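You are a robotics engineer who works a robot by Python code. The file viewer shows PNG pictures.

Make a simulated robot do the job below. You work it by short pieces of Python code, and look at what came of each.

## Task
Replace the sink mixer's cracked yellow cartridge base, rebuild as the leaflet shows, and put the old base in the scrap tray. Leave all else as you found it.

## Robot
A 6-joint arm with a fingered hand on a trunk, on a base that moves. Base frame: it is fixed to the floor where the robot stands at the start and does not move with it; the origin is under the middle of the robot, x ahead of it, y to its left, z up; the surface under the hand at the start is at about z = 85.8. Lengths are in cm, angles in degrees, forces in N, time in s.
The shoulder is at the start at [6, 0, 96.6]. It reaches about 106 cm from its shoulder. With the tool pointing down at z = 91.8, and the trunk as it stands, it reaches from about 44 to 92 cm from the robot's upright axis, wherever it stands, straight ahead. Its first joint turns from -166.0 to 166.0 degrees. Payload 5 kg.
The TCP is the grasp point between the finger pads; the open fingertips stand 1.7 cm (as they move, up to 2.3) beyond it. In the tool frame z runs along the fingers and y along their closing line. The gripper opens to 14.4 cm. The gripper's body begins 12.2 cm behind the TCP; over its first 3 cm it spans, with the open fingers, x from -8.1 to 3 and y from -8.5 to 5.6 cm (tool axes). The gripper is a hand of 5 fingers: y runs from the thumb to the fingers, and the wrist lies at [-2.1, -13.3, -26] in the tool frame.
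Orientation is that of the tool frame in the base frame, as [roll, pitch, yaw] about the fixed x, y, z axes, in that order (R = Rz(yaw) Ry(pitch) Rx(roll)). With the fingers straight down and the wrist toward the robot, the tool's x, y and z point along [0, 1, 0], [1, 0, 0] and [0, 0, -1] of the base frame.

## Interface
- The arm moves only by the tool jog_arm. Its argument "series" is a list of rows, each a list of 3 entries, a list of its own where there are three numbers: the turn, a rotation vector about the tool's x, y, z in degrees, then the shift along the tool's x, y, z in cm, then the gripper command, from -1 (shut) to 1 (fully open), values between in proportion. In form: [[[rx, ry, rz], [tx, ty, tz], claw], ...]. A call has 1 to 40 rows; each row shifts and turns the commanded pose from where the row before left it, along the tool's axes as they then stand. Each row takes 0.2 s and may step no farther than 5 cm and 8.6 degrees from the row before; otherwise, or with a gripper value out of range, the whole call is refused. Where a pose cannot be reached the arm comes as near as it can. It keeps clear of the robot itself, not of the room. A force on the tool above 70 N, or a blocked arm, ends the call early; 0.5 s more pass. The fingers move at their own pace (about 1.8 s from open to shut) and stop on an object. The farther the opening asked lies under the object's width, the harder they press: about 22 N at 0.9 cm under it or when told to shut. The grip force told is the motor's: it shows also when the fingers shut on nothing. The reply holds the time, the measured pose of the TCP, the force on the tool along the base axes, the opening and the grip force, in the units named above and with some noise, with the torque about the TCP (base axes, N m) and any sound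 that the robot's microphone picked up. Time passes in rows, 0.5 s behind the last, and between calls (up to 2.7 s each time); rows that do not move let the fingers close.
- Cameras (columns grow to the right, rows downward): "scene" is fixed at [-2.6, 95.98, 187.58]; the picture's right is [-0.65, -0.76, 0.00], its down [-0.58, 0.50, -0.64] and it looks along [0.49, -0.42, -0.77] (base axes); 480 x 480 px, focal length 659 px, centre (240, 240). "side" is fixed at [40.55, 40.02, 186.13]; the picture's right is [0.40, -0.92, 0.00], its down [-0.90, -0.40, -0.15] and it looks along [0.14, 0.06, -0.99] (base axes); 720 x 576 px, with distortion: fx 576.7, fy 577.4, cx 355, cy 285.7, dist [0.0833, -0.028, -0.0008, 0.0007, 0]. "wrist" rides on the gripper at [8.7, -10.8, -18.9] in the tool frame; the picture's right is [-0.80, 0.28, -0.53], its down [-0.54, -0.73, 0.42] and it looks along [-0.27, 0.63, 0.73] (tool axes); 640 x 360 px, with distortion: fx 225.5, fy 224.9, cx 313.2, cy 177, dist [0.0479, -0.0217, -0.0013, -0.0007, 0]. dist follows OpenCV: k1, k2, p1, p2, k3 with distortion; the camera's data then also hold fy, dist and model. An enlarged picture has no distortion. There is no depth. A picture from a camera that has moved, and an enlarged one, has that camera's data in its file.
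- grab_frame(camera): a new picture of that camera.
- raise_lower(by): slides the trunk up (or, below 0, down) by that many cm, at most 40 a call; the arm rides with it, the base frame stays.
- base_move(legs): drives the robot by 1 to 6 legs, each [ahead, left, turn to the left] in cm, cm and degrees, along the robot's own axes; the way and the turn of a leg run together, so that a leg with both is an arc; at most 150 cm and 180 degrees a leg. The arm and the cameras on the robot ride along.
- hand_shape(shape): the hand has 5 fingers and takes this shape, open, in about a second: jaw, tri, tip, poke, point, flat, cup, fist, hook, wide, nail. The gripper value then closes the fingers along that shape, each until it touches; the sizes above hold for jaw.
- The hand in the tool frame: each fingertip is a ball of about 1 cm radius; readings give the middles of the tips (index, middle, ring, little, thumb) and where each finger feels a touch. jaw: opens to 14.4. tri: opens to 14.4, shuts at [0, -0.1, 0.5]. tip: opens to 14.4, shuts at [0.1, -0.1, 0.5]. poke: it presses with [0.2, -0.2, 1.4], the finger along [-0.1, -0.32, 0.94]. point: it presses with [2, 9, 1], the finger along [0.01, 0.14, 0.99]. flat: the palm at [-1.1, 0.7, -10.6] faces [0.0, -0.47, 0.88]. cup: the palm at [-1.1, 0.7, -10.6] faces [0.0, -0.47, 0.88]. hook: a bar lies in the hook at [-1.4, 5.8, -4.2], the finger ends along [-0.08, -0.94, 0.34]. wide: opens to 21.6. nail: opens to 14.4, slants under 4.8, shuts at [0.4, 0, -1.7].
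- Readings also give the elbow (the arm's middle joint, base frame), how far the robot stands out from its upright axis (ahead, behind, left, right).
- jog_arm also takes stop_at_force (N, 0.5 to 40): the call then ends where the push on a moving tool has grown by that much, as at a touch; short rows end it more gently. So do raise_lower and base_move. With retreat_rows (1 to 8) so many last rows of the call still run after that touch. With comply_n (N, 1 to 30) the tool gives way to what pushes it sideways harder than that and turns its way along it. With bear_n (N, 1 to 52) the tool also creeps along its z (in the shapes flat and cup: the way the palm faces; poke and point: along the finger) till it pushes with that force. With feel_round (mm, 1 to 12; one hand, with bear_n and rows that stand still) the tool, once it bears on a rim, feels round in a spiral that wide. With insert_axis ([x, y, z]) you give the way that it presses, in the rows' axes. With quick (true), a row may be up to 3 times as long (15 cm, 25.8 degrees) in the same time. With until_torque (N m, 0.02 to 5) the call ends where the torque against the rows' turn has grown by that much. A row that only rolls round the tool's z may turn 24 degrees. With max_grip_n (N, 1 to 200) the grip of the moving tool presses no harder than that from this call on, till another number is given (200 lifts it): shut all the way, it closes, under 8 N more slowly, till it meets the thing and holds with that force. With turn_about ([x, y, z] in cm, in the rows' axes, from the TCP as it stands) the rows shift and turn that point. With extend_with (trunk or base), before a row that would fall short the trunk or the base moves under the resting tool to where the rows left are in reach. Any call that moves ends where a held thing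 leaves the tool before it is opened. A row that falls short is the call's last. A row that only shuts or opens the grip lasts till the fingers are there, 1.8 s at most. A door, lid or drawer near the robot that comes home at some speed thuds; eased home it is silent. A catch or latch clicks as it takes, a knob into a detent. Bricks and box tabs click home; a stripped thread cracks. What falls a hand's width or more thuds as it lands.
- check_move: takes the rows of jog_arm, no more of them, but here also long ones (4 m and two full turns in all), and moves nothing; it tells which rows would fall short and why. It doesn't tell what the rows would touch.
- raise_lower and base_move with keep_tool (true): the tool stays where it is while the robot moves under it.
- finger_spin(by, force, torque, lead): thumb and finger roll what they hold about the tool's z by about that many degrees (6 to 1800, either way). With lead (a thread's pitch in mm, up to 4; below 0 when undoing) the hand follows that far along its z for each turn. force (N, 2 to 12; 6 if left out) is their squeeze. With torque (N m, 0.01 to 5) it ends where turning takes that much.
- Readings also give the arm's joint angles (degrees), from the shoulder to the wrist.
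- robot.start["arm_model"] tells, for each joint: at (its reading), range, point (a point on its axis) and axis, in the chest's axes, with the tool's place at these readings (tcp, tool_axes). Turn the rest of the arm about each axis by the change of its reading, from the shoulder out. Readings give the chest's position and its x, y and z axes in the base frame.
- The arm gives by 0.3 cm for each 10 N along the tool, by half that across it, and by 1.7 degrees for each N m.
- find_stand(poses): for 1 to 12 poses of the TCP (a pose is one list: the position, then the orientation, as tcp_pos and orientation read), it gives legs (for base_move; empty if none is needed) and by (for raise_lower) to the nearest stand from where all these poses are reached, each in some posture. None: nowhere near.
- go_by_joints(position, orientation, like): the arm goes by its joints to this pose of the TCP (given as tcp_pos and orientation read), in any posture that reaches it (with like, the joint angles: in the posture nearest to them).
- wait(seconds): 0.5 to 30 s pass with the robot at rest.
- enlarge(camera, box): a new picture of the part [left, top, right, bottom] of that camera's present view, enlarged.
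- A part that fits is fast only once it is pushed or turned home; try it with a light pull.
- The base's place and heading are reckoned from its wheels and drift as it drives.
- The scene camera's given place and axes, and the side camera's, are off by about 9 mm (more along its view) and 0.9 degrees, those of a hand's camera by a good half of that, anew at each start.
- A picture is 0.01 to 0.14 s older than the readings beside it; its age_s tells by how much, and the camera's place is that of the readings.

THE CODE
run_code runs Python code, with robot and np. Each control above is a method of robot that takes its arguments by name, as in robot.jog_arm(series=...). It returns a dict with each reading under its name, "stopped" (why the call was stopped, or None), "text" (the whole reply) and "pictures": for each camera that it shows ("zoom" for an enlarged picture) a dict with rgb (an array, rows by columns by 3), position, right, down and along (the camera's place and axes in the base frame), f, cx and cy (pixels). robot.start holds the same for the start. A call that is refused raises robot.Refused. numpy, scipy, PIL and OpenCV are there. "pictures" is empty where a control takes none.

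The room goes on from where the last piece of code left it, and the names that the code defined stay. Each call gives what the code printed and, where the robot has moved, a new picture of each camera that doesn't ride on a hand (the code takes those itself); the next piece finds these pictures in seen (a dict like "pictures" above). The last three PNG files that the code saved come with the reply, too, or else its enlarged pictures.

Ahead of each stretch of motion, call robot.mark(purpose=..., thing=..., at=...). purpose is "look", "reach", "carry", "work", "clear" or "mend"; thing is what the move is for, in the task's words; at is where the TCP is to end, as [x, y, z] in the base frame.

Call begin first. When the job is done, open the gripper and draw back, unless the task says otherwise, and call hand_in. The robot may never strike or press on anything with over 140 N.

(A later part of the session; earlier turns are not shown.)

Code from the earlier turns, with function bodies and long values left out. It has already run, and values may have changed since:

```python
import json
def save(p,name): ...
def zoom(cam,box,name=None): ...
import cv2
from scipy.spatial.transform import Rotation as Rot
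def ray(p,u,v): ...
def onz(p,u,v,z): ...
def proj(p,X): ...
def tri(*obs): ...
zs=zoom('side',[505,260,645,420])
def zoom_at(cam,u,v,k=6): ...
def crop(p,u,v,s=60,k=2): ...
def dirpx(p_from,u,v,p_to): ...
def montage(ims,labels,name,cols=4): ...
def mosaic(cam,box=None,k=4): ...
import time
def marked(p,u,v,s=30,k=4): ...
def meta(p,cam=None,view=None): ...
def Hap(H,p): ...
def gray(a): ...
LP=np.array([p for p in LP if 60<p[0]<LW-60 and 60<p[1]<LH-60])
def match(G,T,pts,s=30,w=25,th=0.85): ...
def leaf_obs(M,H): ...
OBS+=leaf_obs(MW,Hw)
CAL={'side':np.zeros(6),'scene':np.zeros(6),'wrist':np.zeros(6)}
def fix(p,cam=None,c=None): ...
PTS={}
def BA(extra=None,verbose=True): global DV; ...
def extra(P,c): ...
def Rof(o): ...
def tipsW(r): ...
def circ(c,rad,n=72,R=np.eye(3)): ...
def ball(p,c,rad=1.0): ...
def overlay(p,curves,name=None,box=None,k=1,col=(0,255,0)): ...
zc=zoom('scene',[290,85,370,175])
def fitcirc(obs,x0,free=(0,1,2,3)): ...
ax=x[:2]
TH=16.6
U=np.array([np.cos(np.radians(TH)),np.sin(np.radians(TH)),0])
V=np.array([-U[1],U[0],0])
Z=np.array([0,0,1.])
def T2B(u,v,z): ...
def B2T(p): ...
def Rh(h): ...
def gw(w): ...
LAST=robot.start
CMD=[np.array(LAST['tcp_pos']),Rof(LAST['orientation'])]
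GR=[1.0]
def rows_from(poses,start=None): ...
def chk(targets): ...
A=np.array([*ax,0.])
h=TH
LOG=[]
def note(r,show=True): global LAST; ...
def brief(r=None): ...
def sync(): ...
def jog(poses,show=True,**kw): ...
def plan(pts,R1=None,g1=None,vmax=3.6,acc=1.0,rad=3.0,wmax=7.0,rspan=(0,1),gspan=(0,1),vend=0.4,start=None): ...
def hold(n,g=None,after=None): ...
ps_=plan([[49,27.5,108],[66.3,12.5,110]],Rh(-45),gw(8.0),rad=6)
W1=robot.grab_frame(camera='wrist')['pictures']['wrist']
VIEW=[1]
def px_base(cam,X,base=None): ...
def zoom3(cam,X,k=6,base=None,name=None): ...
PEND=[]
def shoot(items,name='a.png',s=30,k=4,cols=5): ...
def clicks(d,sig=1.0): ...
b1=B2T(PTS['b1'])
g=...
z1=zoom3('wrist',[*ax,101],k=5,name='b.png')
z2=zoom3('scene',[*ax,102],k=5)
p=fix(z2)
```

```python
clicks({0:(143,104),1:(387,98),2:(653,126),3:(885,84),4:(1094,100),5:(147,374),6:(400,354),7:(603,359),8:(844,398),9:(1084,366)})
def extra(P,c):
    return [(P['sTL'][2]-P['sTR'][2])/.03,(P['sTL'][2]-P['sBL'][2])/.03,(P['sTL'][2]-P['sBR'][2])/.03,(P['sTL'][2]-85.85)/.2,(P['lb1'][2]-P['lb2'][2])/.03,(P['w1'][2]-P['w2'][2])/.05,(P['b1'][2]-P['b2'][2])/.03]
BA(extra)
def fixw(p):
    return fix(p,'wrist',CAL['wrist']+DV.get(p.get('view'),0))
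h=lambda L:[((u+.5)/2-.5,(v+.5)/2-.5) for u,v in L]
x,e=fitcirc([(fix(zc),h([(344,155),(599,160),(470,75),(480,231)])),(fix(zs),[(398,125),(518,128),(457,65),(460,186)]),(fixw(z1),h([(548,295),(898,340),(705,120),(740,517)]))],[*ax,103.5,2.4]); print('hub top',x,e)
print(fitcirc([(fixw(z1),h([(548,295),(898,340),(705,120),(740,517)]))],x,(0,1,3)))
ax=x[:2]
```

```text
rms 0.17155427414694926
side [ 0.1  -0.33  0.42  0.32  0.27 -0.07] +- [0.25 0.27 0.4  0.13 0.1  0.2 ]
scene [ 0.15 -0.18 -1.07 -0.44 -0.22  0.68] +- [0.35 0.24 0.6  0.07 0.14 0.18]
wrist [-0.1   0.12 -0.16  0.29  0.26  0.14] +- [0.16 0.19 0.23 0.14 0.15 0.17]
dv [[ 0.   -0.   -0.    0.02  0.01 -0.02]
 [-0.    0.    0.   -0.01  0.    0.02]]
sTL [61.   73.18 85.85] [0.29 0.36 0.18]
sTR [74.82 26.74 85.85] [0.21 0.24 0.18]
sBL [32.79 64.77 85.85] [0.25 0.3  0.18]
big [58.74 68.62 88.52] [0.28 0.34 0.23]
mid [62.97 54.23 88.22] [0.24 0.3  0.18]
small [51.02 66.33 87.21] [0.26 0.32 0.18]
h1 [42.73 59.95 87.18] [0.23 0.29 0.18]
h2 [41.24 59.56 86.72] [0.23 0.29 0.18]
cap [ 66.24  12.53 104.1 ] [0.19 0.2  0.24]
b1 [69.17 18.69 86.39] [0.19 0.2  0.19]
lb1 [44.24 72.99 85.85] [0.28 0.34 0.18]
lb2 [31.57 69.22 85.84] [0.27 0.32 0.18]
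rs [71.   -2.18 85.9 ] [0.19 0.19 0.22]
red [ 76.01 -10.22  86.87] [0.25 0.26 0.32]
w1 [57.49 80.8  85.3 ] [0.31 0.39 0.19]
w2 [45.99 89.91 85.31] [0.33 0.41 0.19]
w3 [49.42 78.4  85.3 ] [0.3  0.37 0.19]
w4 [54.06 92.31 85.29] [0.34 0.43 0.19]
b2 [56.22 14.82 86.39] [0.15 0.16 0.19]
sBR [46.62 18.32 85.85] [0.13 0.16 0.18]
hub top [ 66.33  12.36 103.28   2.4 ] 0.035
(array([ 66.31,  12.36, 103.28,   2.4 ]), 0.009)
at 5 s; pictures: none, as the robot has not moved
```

```python
ax=np.array([66.32,12.36])
robot.mark(purpose='reach',thing='lever',at=[*ax,102.7])
p_=plan([[*ax,102.7]],Rh(-45),gw(6.8),vmax=2.2,acc=0.6,rspan=(0,.6))
jog(p_)
jog(hold(1,-1)+hold(2,-1),max_grip_n=16)
def tipfit(r=None,idx=(0,1,4)):
    r=r or LAST; T=tipsW(r)[list(idx)]
    A_=np.c_[2*T[:,:2],np.ones(3)]; s=np.linalg.solve(A_,(T[:,:2]**2).sum(1))
    print('tips circle',s[:2],'r',round(np.sqrt(s[2]+s[:2]@s[:2]),3),'z',T[:,2]); return s[:2]
tipfit()
VIEW[0]+=1
zoom3('wrist',[*ax,102],k=4,name='a.png'); zoom3('scene',[*ax,102],k=6,name='b.png');
```

```text
t 6.2 tcp [66.29, 12.29, 102.64] ori [-179.8, -0.2, 45.0] F [-0.6, 0.2, 0.1] M [-0.01, 0.02, 0.0] w 6.85 gf 0.1 stop None
    fingertips: [[1.14, 4.46, 0.63], [-1.19, 4.4, 0.62], [-3.49, -1.09, -7.87], [-5.23, -1.28, -8.84], [-0.03, -4.59, 0.42]]
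    joint angles: [-22.1, 13.1, 0.0, 84.2, -59.7, 83.2, 51.8]
    joints allow a turn about the tool's z of: [60.0, -160.0]
t 8.1 tcp [66.29, 12.34, 102.66] ori [-179.8, -0.2, 45.0] F [-0.3, -0.4, -0.4] M [-0.01, 0.0, -0.03] w 4.03 gf 16.2 stop None
    mean force: [-0.02, 0.12, 0.17]
    fingertips: [[1.3, 2.92, 0.56], [-1.15, 2.75, 0.56], [-3.44, -1.0, -8.51], [-5.09, -1.04, -9.41], [-0.05, -3.47, 0.46]]
    touch: [[1.01, 2.16, 0.59], [-0.94, 2.1, 0.48], -, -, [0.07, -2.61, 0.37]]
    joint angles: [-22.1, 13.1, 0.0, 84.2, -59.8, 83.3, 51.9]
    joints allow a turn about the tool's z of: [60.0, -160.0]
tips circle [66.35 12.69] r 3.284 z [102.09 102.09 102.21]
at 8 s; pictures: scene, side, a.png, b.png
```

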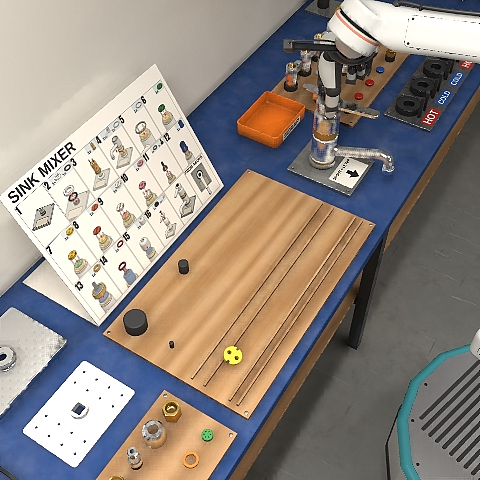

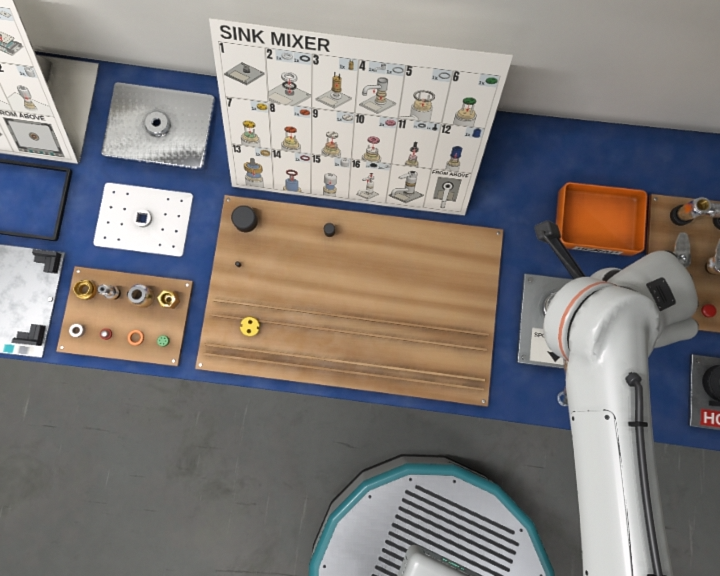

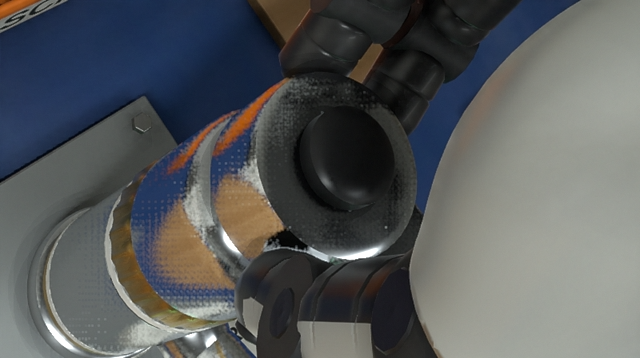

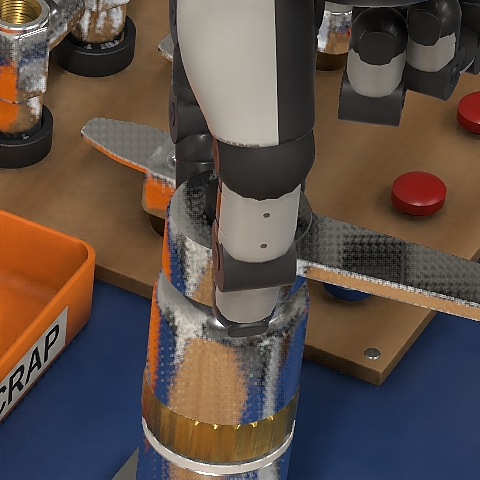

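```python
REC={}
REC['lever_pick']=(CMD[0].copy(),CMD[1].copy(),dict(LAST))
robot.mark(purpose='work',thing='lever',at=[*ax,106.7])
p0=CMD[0].copy()
jog([(p0+[0,0,d],CMD[1],-1) for d in (0.15,0.35,0.6,0.9,1.3,1.8,2.3,2.8,3.3,3.8)],stop_at_force=25)
VIEW[0]+=1
zoom3('wrist',[*ax,103],k=4,name='a.png'); zoom3('scene',[*ax,103],k=6,name='b.png');
```

```text
t 10.6 tcp [66.1, 12.18, 106.54] ori [-179.9, -0.2, 45.0] F [0.5, 0.1, -1.6] M [0.03, -0.01, -0.03] w 3.85 gf 15.8 stop None
    fingertips: [[1.3, 2.92, 0.56], [-1.15, 2.75, 0.56], [-3.5, -0.64, -9.28], [-5.31, -0.76, -9.98], [0.0, -3.36, 0.5]]
    touch: [[1.04, 2.21, 0.6], [-0.89, 2.07, 0.46], -, -, [0.18, -2.61, 0.52]]
    joint angles: [-22.2, 12.9, 0.0, 79.1, -60.9, 88.7, 46.6]
    joints allow a turn about the tool's z of: [50.0, -150.0]
    heard: pop
at 11 s; pictures: scene, side, a.png, b.png
```

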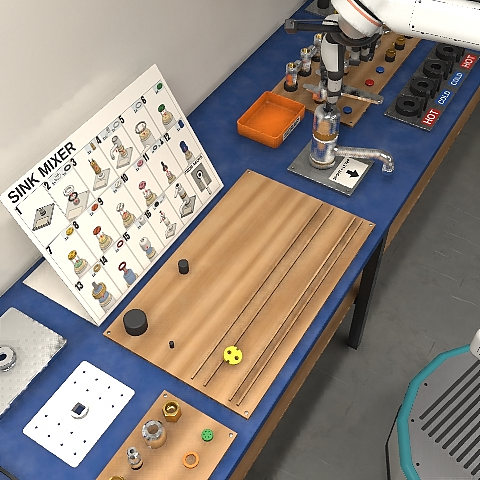

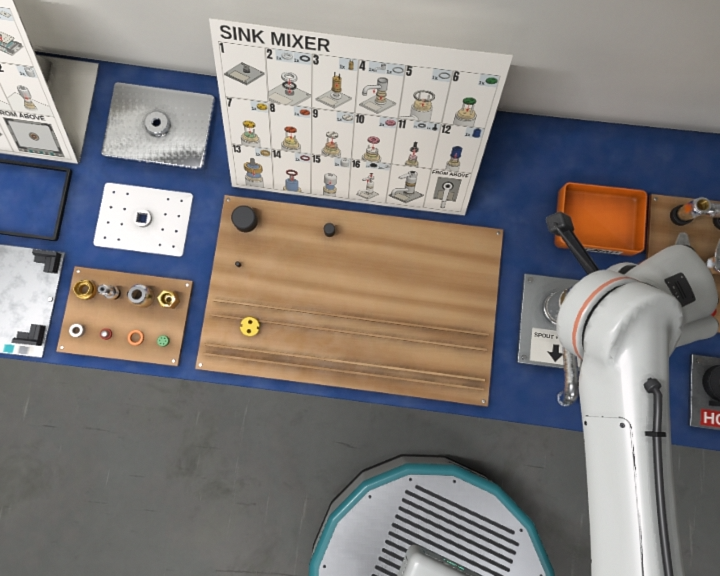

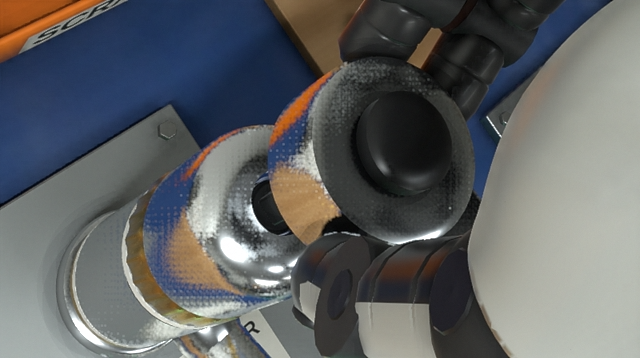

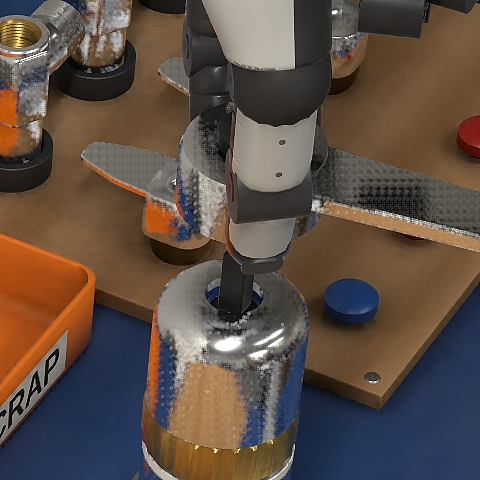

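```python
def descend(z,step=0.25,F=3.0,g=None,**kw):
    p=CMD[0].copy(); n=max(1,int(np.ceil((p[2]-z)/step)))
    return jog([(np.array([p[0],p[1],zz]),CMD[1],GR[0] if g is None else g) for zz in np.linspace(p[2],z,n+1)[1:]],stop_at_force=F,**kw)
PK={'lever':T2B(75,26,0)}
t=PK['lever']
robot.mark(purpose='carry',thing='lever',at=[t[0],t[1],87.5])
p_=plan([T2B(72,14,107),t+[0,0,97],t+[0,0,88.8]],Rh(0),rad=6,rspan=(0.05,0.8))
print(len(p_),robot.check_move(series=rows_from(p_))['text'].split('\n')[0])
jog(p_); print(CMD[0])
descend(87.0)
VIEW[0]+=1
save(robot.grab_frame(camera='wrist')['pictures']['wrist'],'a.png'); zoom3('scene',t+[0,0,88],k=5,name='b.png');
```

```text
16 every row is in reach
t 14.2 tcp [64.39, 46.38, 88.87] ori [-180.0, -0.2, 89.5] F [0.2, 0.8, -1.7] M [0.01, -0.03, -0.02] w 3.78 gf 15.6 stop None
    fingertips: [[1.19, 2.9, 0.59], [-1.26, 2.83, 0.57], [-3.53, -0.54, -9.25], [-5.29, -0.82, -10.12], [-0.05, -3.5, 0.45]]
    touch: [[0.98, 2.35, 0.6], [-0.88, 2.07, 0.7], -, -, [0.1, -2.63, 0.45]]
    joint angles: [-44.5, 33.3, 0.0, 74.8, -49.3, 57.3, 47.2]
    joints allow a turn about the tool's z of: [50.0, -110.0]
[64.45 46.34 88.8 ]
t 16.4 tcp [64.47, 46.39, 87.55] ori [-180.0, -0.1, 89.5] F [0.5, 0.6, -0.5] M [0.02, 0.02, -0.02] w 3.78 gf 16.2 stop stopped in row 8: the force on the tool changed by as much as was asked; the commanded pose now lies on the row's line, as far along as the tool got
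    fingertips: [[1.19, 2.9, 0.59], [-1.26, 2.83, 0.57], [-3.53, -0.54, -9.25], [-5.29, -0.82, -10.12], [-0.05, -3.5, 0.45]]
    touch: [[1.05, 2.32, 0.6], [-0.93, 2.1, 0.67], -, -, [0.11, -2.56, 0.44]]
    joint angles: [-44.4, 33.8, 0.0, 75.8, -49.6, 55.7, 48.7]
    joints allow a turn about the tool's z of: [50.0, -110.0]
    stopped in row 8: the force on the tool changed by as much as was asked; the commanded pose now lies on the row's line, as far along as the tool got
at 16 s; pictures: scene, side, a.png, b.png
```

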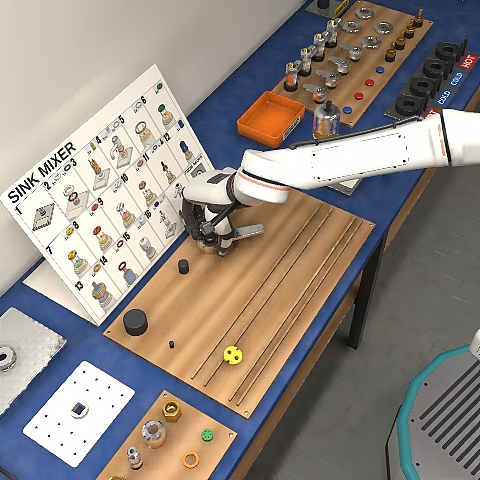

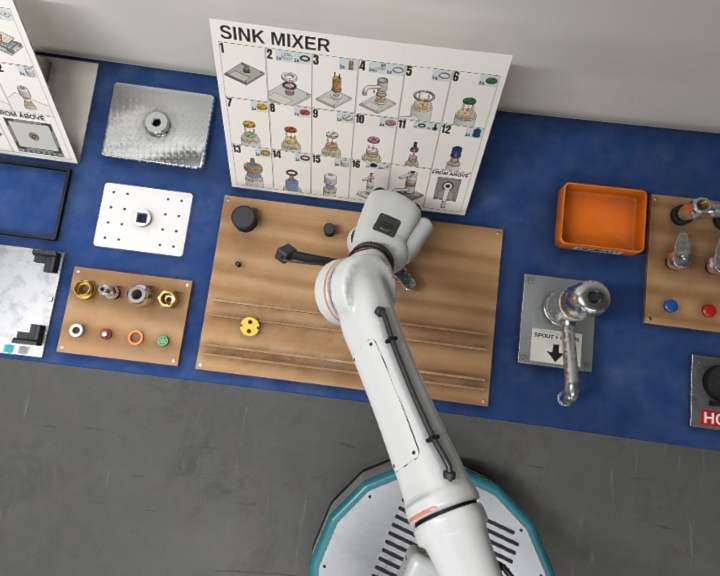

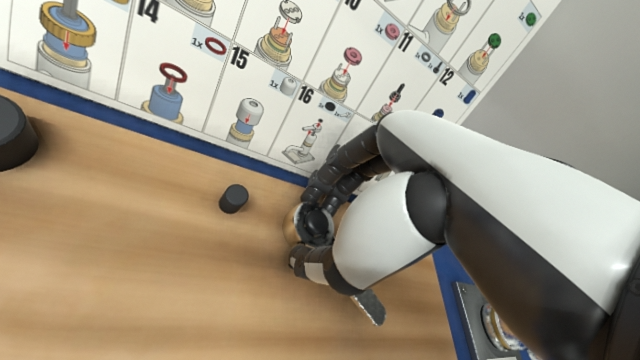

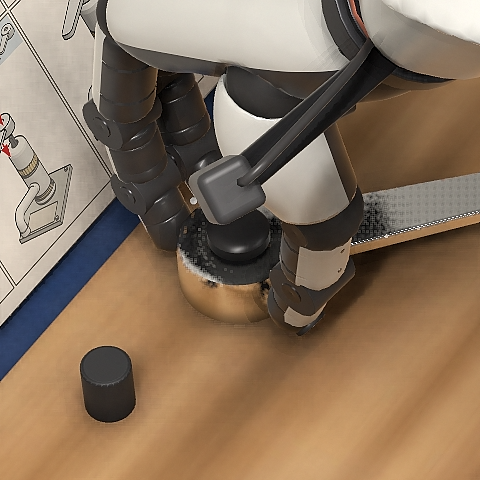

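```python
REC['lever_place']=(CMD[0].copy(),CMD[1].copy(),dict(LAST))
def leaf_view(box,k=3):
    M=mosaic('wrist',box,k); M['view']=VIEW[0]
    ids=[i for i in range(len(LP)) if f'L{i}' in PTS]
    X=np.array([PTS[f'L{i}'] for i in ids]); p=fix(M); ok=((X-p['position'])@p['along'])>5
    H,_=cv2.findHomography(proj(p,X[ok]),LP[ids][ok].astype(float))
    o=leaf_obs(M,H); OBS.extend([(a,b,c,d,1.0) for a,b,c,d,e in o]); return M
M2=leaf_view([20,0,520,170])
BA(extra)
shoot([('wrist','mid',None)],s=60,k=3,cols=1)
zs4=zoom3('side',[*ax,100],name='b.png'); zc4=zoom3('scene',[*ax,98],name='c.png')
```

```text
21 0.10563502527800901
rms 0.18664337436266126
side [ 0.11 -0.19  0.51  0.34  0.23 -0.21] +- [0.2  0.22 0.23 0.12 0.09 0.13]
scene [ 0.48 -0.12 -0.98 -0.45 -0.33  0.59] +- [0.24 0.21 0.27 0.07 0.1  0.12]
wrist [-0.08  0.26 -0.16  0.38  0.15  0.11] +- [0.14 0.14 0.17 0.12 0.1  0.12]
dv [[ 0.   -0.01 -0.01  0.05  0.03 -0.05]
 [-0.    0.   -0.   -0.01 -0.01  0.01]
 [ 0.    0.01  0.01 -0.03 -0.02  0.04]]
sTL [60.8  73.16 85.88] [0.18 0.17 0.17]
sTR [74.71 26.81 85.88] [0.13 0.14 0.18]
sBL [32.65 64.69 85.88] [0.15 0.14 0.18]
big [58.56 68.6  88.56] [0.17 0.16 0.23]
mid [62.82 54.24 88.25] [0.14 0.15 0.18]
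small [50.85 66.29 87.25] [0.15 0.15 0.18]
h1 [42.58 59.9  87.21] [0.14 0.13 0.18]
h2 [41.1  59.51 86.75] [0.14 0.13 0.18]
cap [ 66.18  12.59 104.1 ] [0.14 0.16 0.24]
b1 [69.1  18.76 86.41] [0.12 0.13 0.19]
lb1 [44.07 72.92 85.88] [0.17 0.15 0.18]
lb2 [31.42 69.13 85.88] [0.16 0.14 0.18]
rs [70.97 -2.07 85.92] [0.14 0.15 0.21]
red [ 75.99 -10.09  86.89] [0.19 0.22 0.31]
w1 [57.27 80.76 85.35] [0.19 0.17 0.18]
w2 [45.77 89.83 85.35] [0.2  0.17 0.18]
w3 [49.22 78.34 85.35] [0.18 0.16 0.18]
w4 [53.82 92.25 85.35] [0.21 0.18 0.19]
b2 [56.17 14.87 86.41] [0.11 0.11 0.19]
sBR [46.57 18.34 85.88] [0.1  0.11 0.18]
at 16 s; pictures: a.png, b.png, c.png
```

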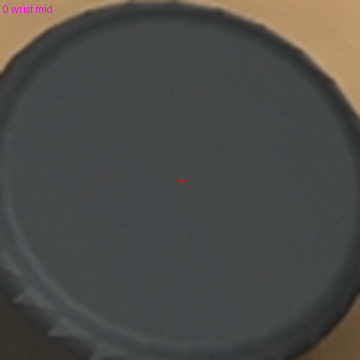

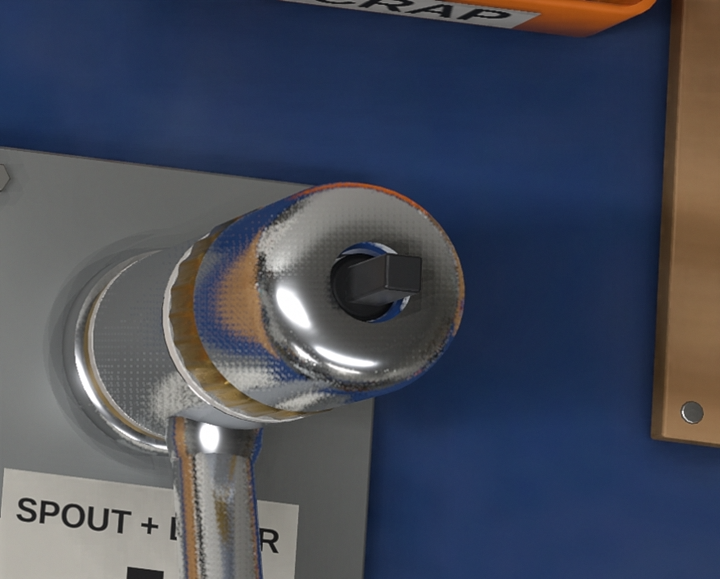

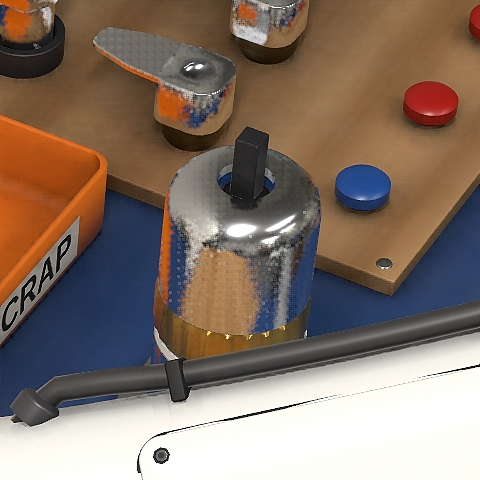

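```python
x,e=fitcirc([(fix(zc),h([(344,155),(599,160),(470,75),(480,231)])),(fix(zs),[(398,125),(518,128),(457,65),(460,186)]),(fixw(z1),h([(548,295),(898,340),(705,120),(740,517)]))],[*ax,103.5,2.4]); print('hub top',x,e)
ax=x[:2]
st_top,e=tri((fix(zs4),403,274),(fix(zc4),252,137)); print('stem top',st_top,e)
cs=np.array([B2T(onz(fix(zs4),u,v,st_top[2])) for u,v in ((386,254),(422,257),(420,293),(384,290))]); print(cs)
robot.mark(purpose='clear',thing='lever',at=[CMD[0][0],CMD[0][1],94])
jog(hold(1,gw(6.4)))
robot.mark(purpose='reach',thing='dome',at=[*ax,99.0])
p_=plan([CMD[0]+[0,0,9],T2B(69,8,107.5),[*ax,107.5],[*ax,105]],Rh(TH),gw(7.8),rad=5,rspan=(0.15,0.8),gspan=(0.2,0.8))
print(len(p_)); jog(p_); print(CMD[0])
VIEW[0]+=1
z3=zoom3('wrist',[*ax,99],k=4); p=fix(z3)
overlay(p,[circ([*ax,z],r) for z,r in ((95.9,2.72),(94.3,2.72),(88.3,2.68))]+[st_top],'a.png',k=2);
```

```text
hub top [ 66.26  12.44 103.29   2.39] 0.037
stem top [ 66.25  12.42 102.6 ] [0.01, 0.01]
[[ 67.46  -6.6  102.6 ]
 [ 67.5   -7.46 102.6 ]
 [ 66.62  -7.47 102.6 ]
 [ 66.58  -6.6  102.6 ]]
t 18.1 tcp [64.37, 46.17, 87.48] ori [-180.0, -0.1, 89.5] F [-1.2, 0.3, 0.4] M [-0.01, 0.02, -0.05] w 6.54 gf 0.0 stop None
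    mean force: [-0.15, 0.11, 0.41]
    fingertips: [[1.37, 4.27, 0.68], [-1.2, 4.47, 0.52], [-3.44, -0.82, -8.19], [-5.23, -1.09, -9.14], [-0.01, -4.42, 0.46]]
    touch: [-, -, -, -, [0.58, -4.83, 1.72]]
    joint angles: [-44.4, 33.6, 0.0, 76.1, -49.6, 55.6, 48.9]
    joints allow a turn about the tool's z of: [50.0, -110.0]
16
t 21.8 tcp [66.36, 12.15, 105.01] ori [179.9, -0.1, 107.2] F [0.3, 0.0, -0.4] M [0.01, 0.06, 0.01] w 7.76 gf 0.1 stop None
    fingertips: [[1.25, 4.88, 0.59], [-1.2, 4.88, 0.56], [-3.45, -0.96, -7.96], [-5.22, -1.22, -8.78], [-0.04, -5.02, 0.53]]
    joint angles: [-7.2, 5.4, 0.0, 90.7, -6.5, 55.4, -28.1]
    joints allow a turn about the tool's z of: [120.0, -100.0]
[ 66.26  12.44 105.  ]
at 22 s; pictures: scene, side, a.png
```

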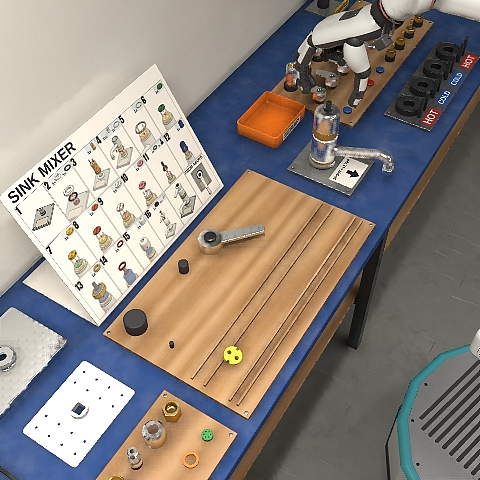

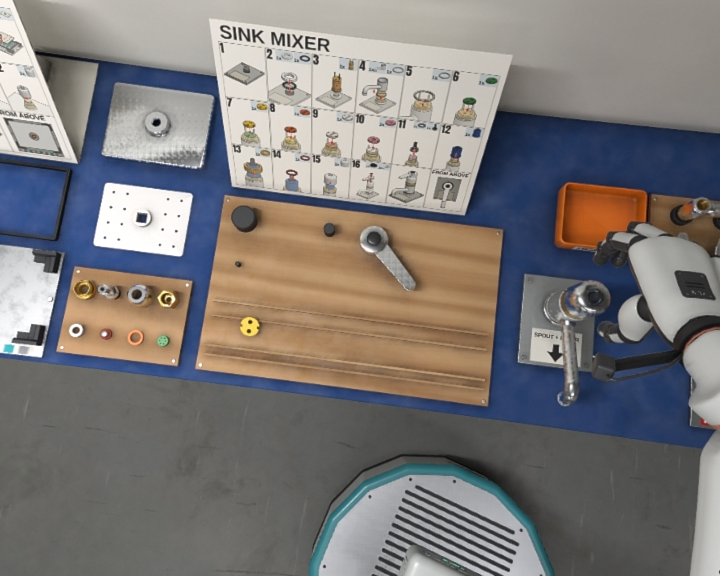

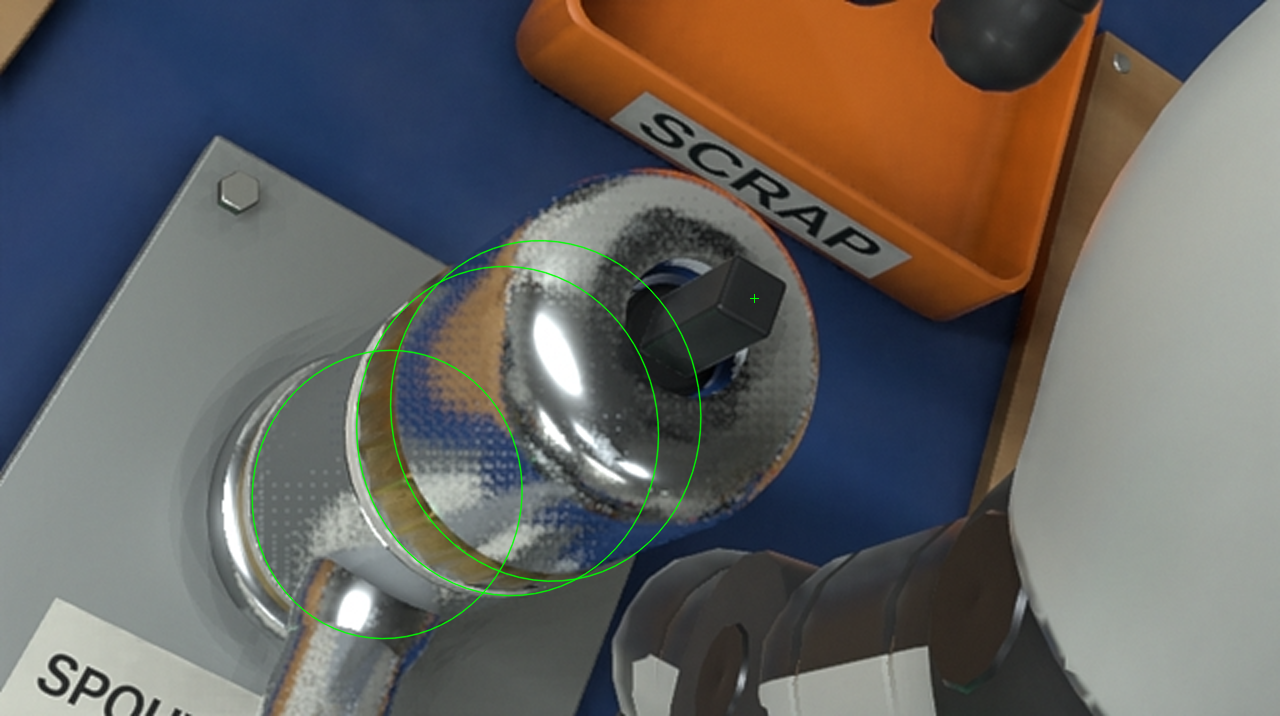

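```python
import re
def tips_at(shift):
    t=robot.check_move(series=[[[0,0,0],list(map(float,shift)),GR[0]]])['text']
    return np.array(json.loads(re.search(r'base frame\): (\[\[.*\]\])',t).group(1)))
def probe():
    S_=np.array([[200.03,200.01,200.02],[-200.01,-200.04,200.07],[200.06,-200.02,-200.05],[-200.08,200.03,-200.01]])
    T_=np.array([tips_at(s) for s in S_]); m=T_.mean(1)
    R=Rot.align_vectors(m-m.mean(0),S_-S_.mean(0))[0].as_matrix()
    p=(m-S_@R.T).mean(0)-R@np.mean(LAST['fingertips'],0)
    return p,R
t=time.time(); p,R=probe(); print(time.time()-t,p,Rot.from_matrix(R).as_euler('xyz',degrees=True),LAST['tcp_pos'],LAST['orientation'])
p,R=probe(); print(p)
OBS.append((meta(fix(zs4,c=np.zeros(6))),'stem',403,274,1.5)); OBS.append((meta(zc4),'stem',252,137,1.5)); OBS.append((meta(z3),'stem',751/2,299/2,1.0))
shoot([('wrist',n,None) for n in('sTR','b1','b2','sBR')]+[('wrist','sBL',None)][:0])
```

```text
Traceback (most recent call last):
  File "code23", line 12, in <module>
    t=time.time(); p,R=probe(); print(time.time()-t,p,Rot.from_matrix(R).as_euler('xyz',degrees=True),LAST['tcp_pos'],LAST['orientation'])
                       ~~~~~^^
  File "code23", line 8, in probe
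    T_=np.array([tips_at(s) for s in S_]); m=T_.mean(1)
                 ~~~~~~~^^^
  File "code23", line 4, in tips_at
    t=robot.check_move(series=[[[0,0,0],list(map(float,shift)),GR[0]]])['text']
      ~~~~~~~~~~~~~~~~^^^^^^^^^^^^^^^^^^^^^^^^^^^^^^^^^^^^^^^^^^^^^^^^^
Refused: 200.03 is not a number from -150 to 150
at 22 s; pictures: none, as the robot has not moved
```

```python
def probe():
    S_=np.array([[140.03,140.01,140.02],[-140.01,-140.04,140.07],[140.06,-140.02,-140.05],[-140.08,140.03,-140.01]])
    T_=np.array([tips_at(s) for s in S_]); m=T_.mean(1)
    R=Rot.align_vectors(m-m.mean(0),S_-S_.mean(0))[0].as_matrix()
    p=(m-S_@R.T).mean(0)-R@np.mean(LAST['fingertips'],0)
    return p,R
t=time.time(); p,R=probe(); print(time.time()-t,p,Rot.from_matrix(R).as_euler('xyz',degrees=True),LAST['tcp_pos'],LAST['orientation'])
p,R=probe(); print(p)
OBS.append((meta(zs4),'stem',403,274,1.5)); OBS.append((meta(zc4),'stem',252,137,1.5)); OBS.append((meta(z3),'stem',751/2,299/2,1.0))
shoot([('wrist',n,None) for n in('sTR','b1','b2','sBR')])
```

```text
6.083845138549805 [ 66.43  12.23 104.88] [179.88  -0.16 107.03] [66.36, 12.15, 105.01] [179.9, -0.1, 107.2]
[ 66.43  12.23 104.88]
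at 22 s; pictures: scene, side, a.png
```

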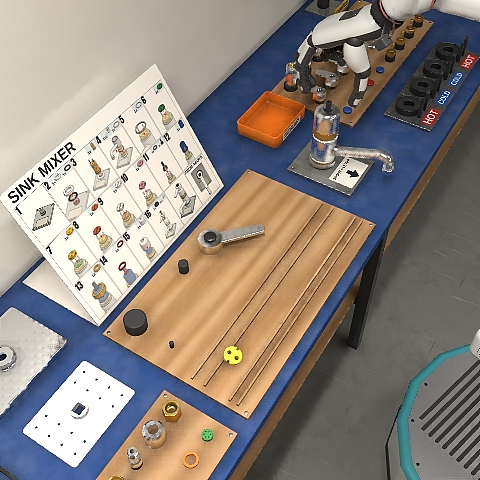

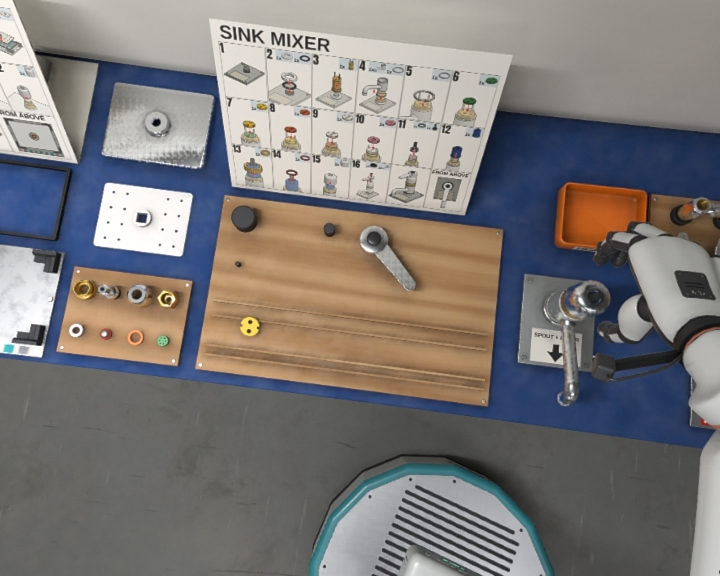

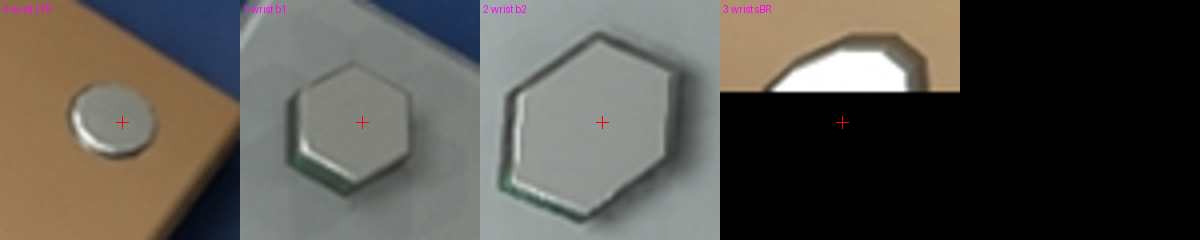

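```python
clicks({0:(113,119),1:(354,122),2:(594,124)})
def extra(P,c):
    return [(P['sTL'][2]-P['sTR'][2])/.03,(P['sTL'][2]-P['sBL'][2])/.03,(P['sTL'][2]-P['sBR'][2])/.03,(P['sTL'][2]-85.85)/.07,(P['lb1'][2]-P['lb2'][2])/.03,(P['w1'][2]-P['w2'][2])/.05,(P['b1'][2]-P['b2'][2])/.03]
BA(extra,False); print(CAL,PTS['stem'],DV)
def sync():
    CMD[0],CMD[1]=probe()
sync()
ax=PTS['stem'][:2].copy()
R0=Rh(TH)
def tcp_for(c,R=None,dy=-0.15): # TCP so that a round part's centre lies at tool (0,dy)
    R=R0 if R is None else R; return np.array(c,float)-R@np.array([0,dy,0])
robot.mark(purpose='reach',thing='dome',at=[*ax,99.0])
jog(plan([tcp_for([*ax,98.9])],R0,gw(7.4),vmax=2.2,acc=0.6,rspan=(0,.6)))
jog(hold(3,-1),max_grip_n=16)
def touchfit(r=None):
    r=r or LAST; t=r.get('touch'); print('touch',t)
    try:
        T=np.array([t[i] for i in (0,1,4)],float); A_=np.c_[2*T[:,:2],np.ones(3)]; s=np.linalg.solve(A_,(T[:,:2]**2).sum(1))
        c=np.array(r['tcp_pos'])+Rof(r['orientation'])@np.r_[s[:2],T[:,2].mean()]
        print('centre tool',s[:2],'base',c,'r',round(np.sqrt(s[2]+s[:2]@s[:2]),3))
    except Exception as e: print('no fit',e)
touchfit()
```

```text
{'side': array([ 0.15, -0.18,  0.58,  0.33,  0.22, -0.19]), 'scene': array([ 0.49, -0.11, -0.91, -0.45, -0.32,  0.6 ]), 'wrist': array([-0.08,  0.29, -0.13,  0.36,  0.16,  0.12])} [ 66.23  12.39 102.55] {0: array([-0.  , -0.01, -0.01,  0.06,  0.02, -0.05]), 1: array([-0.  ,  0.  ,  0.  , -0.01, -0.01,  0.01]), 4: array([ 0.  ,  0.01,  0.01, -0.03, -0.02,  0.04]), 5: array([ 0.  , -0.  , -0.  , -0.01,  0.02,  0.  ])}
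t 23.2 tcp [66.33, 12.47, 98.9] ori [180.0, 0.0, 106.7] F [-0.2, -0.2, 0.5] M [0.02, 0.03, -0.04] w 7.43 gf 0.0 stop None
    fingertips: [[1.23, 4.69, 0.65], [-1.13, 4.84, 0.55], [-3.54, -0.98, -7.78], [-5.08, -1.25, -8.69], [0.01, -4.74, 0.5]]
    joint angles: [-7.7, 6.2, 0.0, 98.0, -3.5, 45.8, -25.5]
    joints allow a turn about the tool's z of: [130.0, -100.0]
t 25.5 tcp [66.26, 12.48, 98.99] ori [179.9, 0.0, 106.7] F [-0.5, 0.3, 0.2] M [0.0, 0.01, 0.0] w 4.34 gf 16.4 stop None
    mean force: [0.02, -0.13, -0.28]
    fingertips: [[1.28, 3.13, 0.59], [-1.34, 3.21, 0.66], [-3.48, -0.98, -8.9], [-5.06, -0.97, -9.71], [-0.03, -3.52, 0.41]]
    touch: [[1.13, 2.54, 0.65], [-1.13, 2.37, 0.6], -, -, [0.02, -2.76, 0.38]]
    joint angles: [-7.7, 6.2, 0.0, 98.0, -3.4, 45.8, -25.5]
    joints allow a turn about the tool's z of: [130.0, -100.0]
touch [[1.13, 2.54, 0.65], [-1.13, 2.37, 0.6], None, None, [0.02, -2.76, 0.38]]
centre tool [ 0.19 -0.03] base [66.18 12.65 98.45] r 2.736
at 26 s; pictures: scene, side
```

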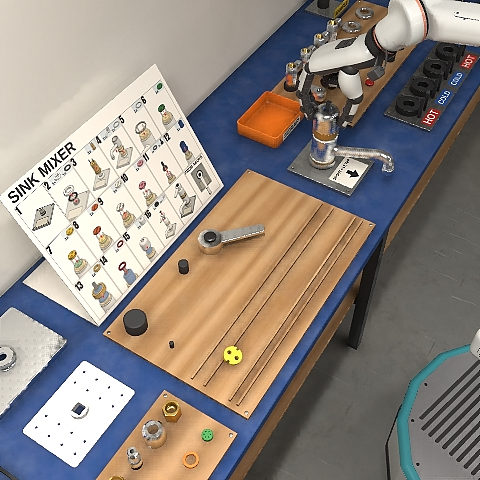

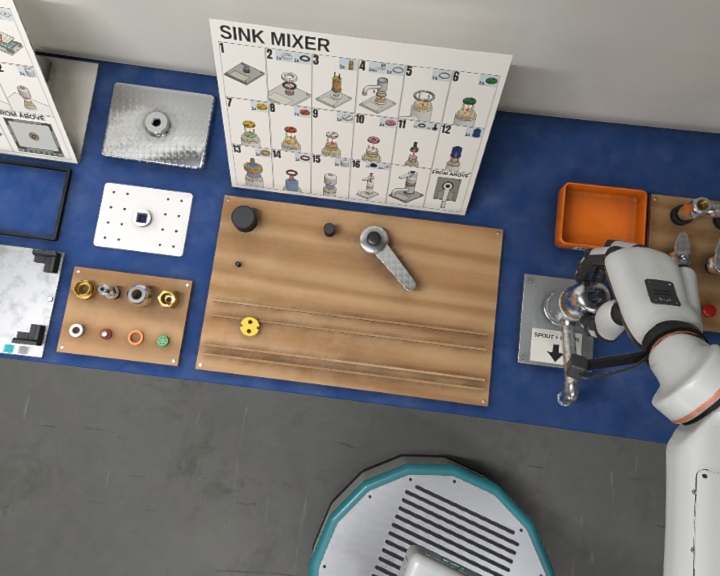

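```python
def rec(n): REC[n]=(CMD[0].copy(),CMD[1].copy(),{k:v for k,v in LAST.items() if k!='pictures'})
def pull(H,F=25,**kw):
    p0=CMD[0].copy(); ds=[0.15,0.35,0.6,0.9,1.3]
    while ds[-1]<H-1e-6: ds.append(min(H,ds[-1]+0.5))
    return jog([(p0+[0,0,d],CMD[1],GR[0]) for d in ds if d<=H+1e-6],stop_at_force=F,**kw)
def look(z=None,k=5,X=None,cams=('wrist','scene')):
    VIEW[0]+=1; X=[*ax,z] if X is None else X; out=[]
    for c,n in zip(cams,'abc'): out.append(zoom3(c,X,k=k if c=='wrist' else 6,name=n+'.png'))
    return out
rec('dome_pick'); zd0=look(98)
robot.mark(purpose='work',thing='dome',at=[*ax,106.6])
pull(7.7)
zd1=look(100,k=4)
```

```text
t 29.5 tcp [66.33, 12.37, 106.73] ori [179.9, 0.0, 106.7] F [0.1, 0.3, -1.2] M [0.03, 0.0, 0.02] w 4.32 gf 16.5 stop None
    fingertips: [[1.11, 3.19, 0.62], [-1.34, 3.21, 0.66], [-3.55, -0.71, -9.25], [-5.29, -0.74, -10.01], [-0.03, -3.52, 0.41]]
    touch: [[1.14, 2.43, 0.52], [-1.08, 2.42, 0.57], -, -, [0.17, -2.71, 0.37]]
    joint angles: [-7.7, 5.4, 0.0, 88.2, -8.5, 58.3, -27.2]
    joints allow a turn about the tool's z of: [110.0, -90.0]
    heard: pop
at 30 s; pictures: scene, side, a.png, b.png
```

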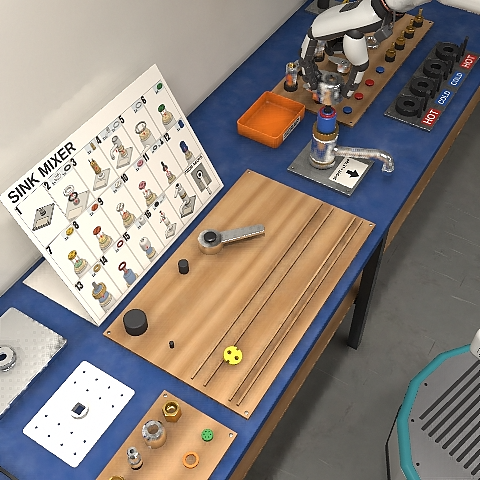

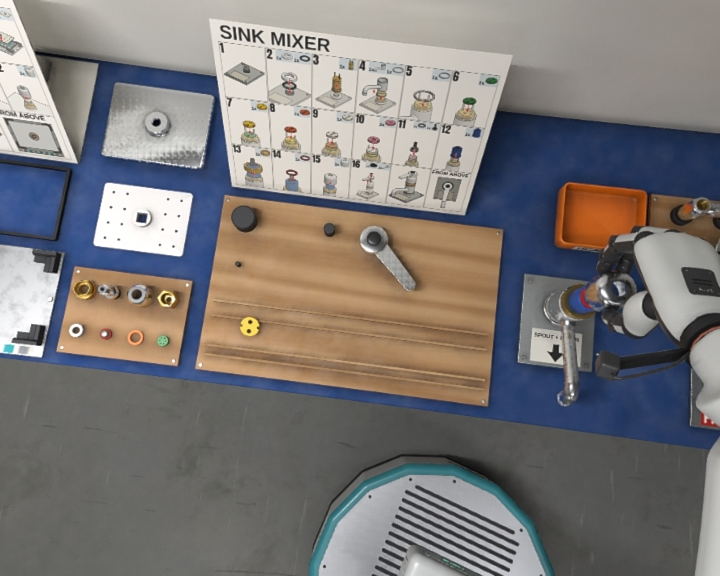

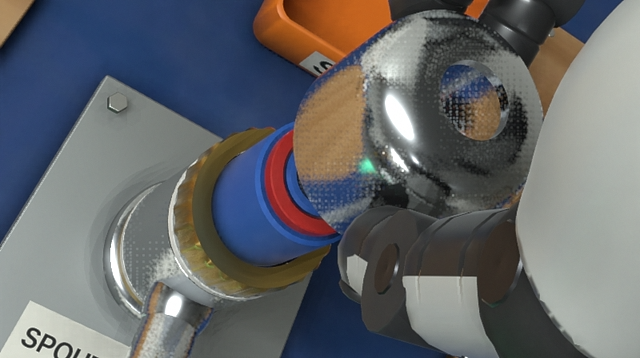

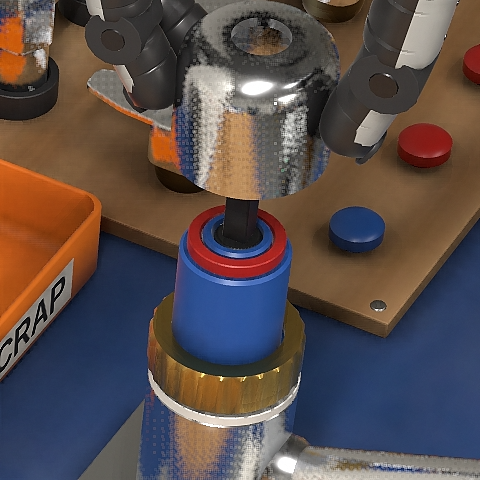

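```python
PK['dome']=T2B(66,29,0); t=PK['dome']
robot.mark(purpose='carry',thing='dome',at=[t[0],t[1],88.9])
p_=plan([T2B(66.8,3,107.3),T2B(66,22,102),t+[0,0,96],t+[0,0,89.8]],R0,rad=6)
print(len(p_)); jog(p_); print(CMD[0])
descend(88.3); rec('dome_place'); print(CMD[0])
VIEW[0]+=1
save(robot.grab_frame(camera='wrist')['pictures']['wrist'],'a.png')
zs5=zoom3('side',[*ax,98],name='b.png'); zc5=zoom3('scene',[*ax,98],name='c.png')
```

```text
16
t 33.1 tcp [55.09, 46.51, 89.81] ori [180.0, 0.0, 106.7] F [0.5, -0.7, -0.9] M [-0.02, 0.02, 0.0] w 4.24 gf 15.7 stop None
    fingertips: [[1.4, 3.15, 0.59], [-1.34, 3.21, 0.66], [-3.59, -0.69, -9.2], [-5.29, -0.74, -10.01], [0.05, -3.48, 0.48]]
    touch: [[1.05, 2.47, 0.6], [-1.07, 2.32, 0.55], -, -, [0.06, -2.64, 0.48]]
    joint angles: [-47.8, 19.6, 0.0, 93.8, -42.0, 43.8, 39.6]
    joints allow a turn about the tool's z of: [90.0, -20.0]
[54.96 46.65 89.8 ]
t 34.9 tcp [55.01, 46.72, 88.76] ori [179.9, 0.0, 106.7] F [-0.2, -0.1, 1.2] M [0.01, 0.01, -0.03] w 4.24 gf 16.2 stop stopped in row 6: the force on the tool changed by as much as was asked; the commanded pose now lies on the row's line, as far along as the tool got
    fingertips: [[1.4, 3.15, 0.59], [-1.34, 3.21, 0.66], [-3.59, -0.69, -9.2], [-5.29, -0.74, -10.01], [0.05, -3.48, 0.48]]
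    touch: [[1.14, 2.52, 0.66], [-1.09, 2.42, 0.55], -, -, [0.13, -2.67, 0.45]]
    joint angles: [-47.9, 20.2, 0.0, 94.6, -42.7, 42.6, 41.3]
    joints allow a turn about the tool's z of: [90.0, -20.0]
    stopped in row 6: the force on the tool changed by as much as was asked; the commanded pose now lies on the row's line, as far along as the tool got
[54.97 46.63 88.78]
at 35 s; pictures: scene, side, a.png, b.png, c.png
```

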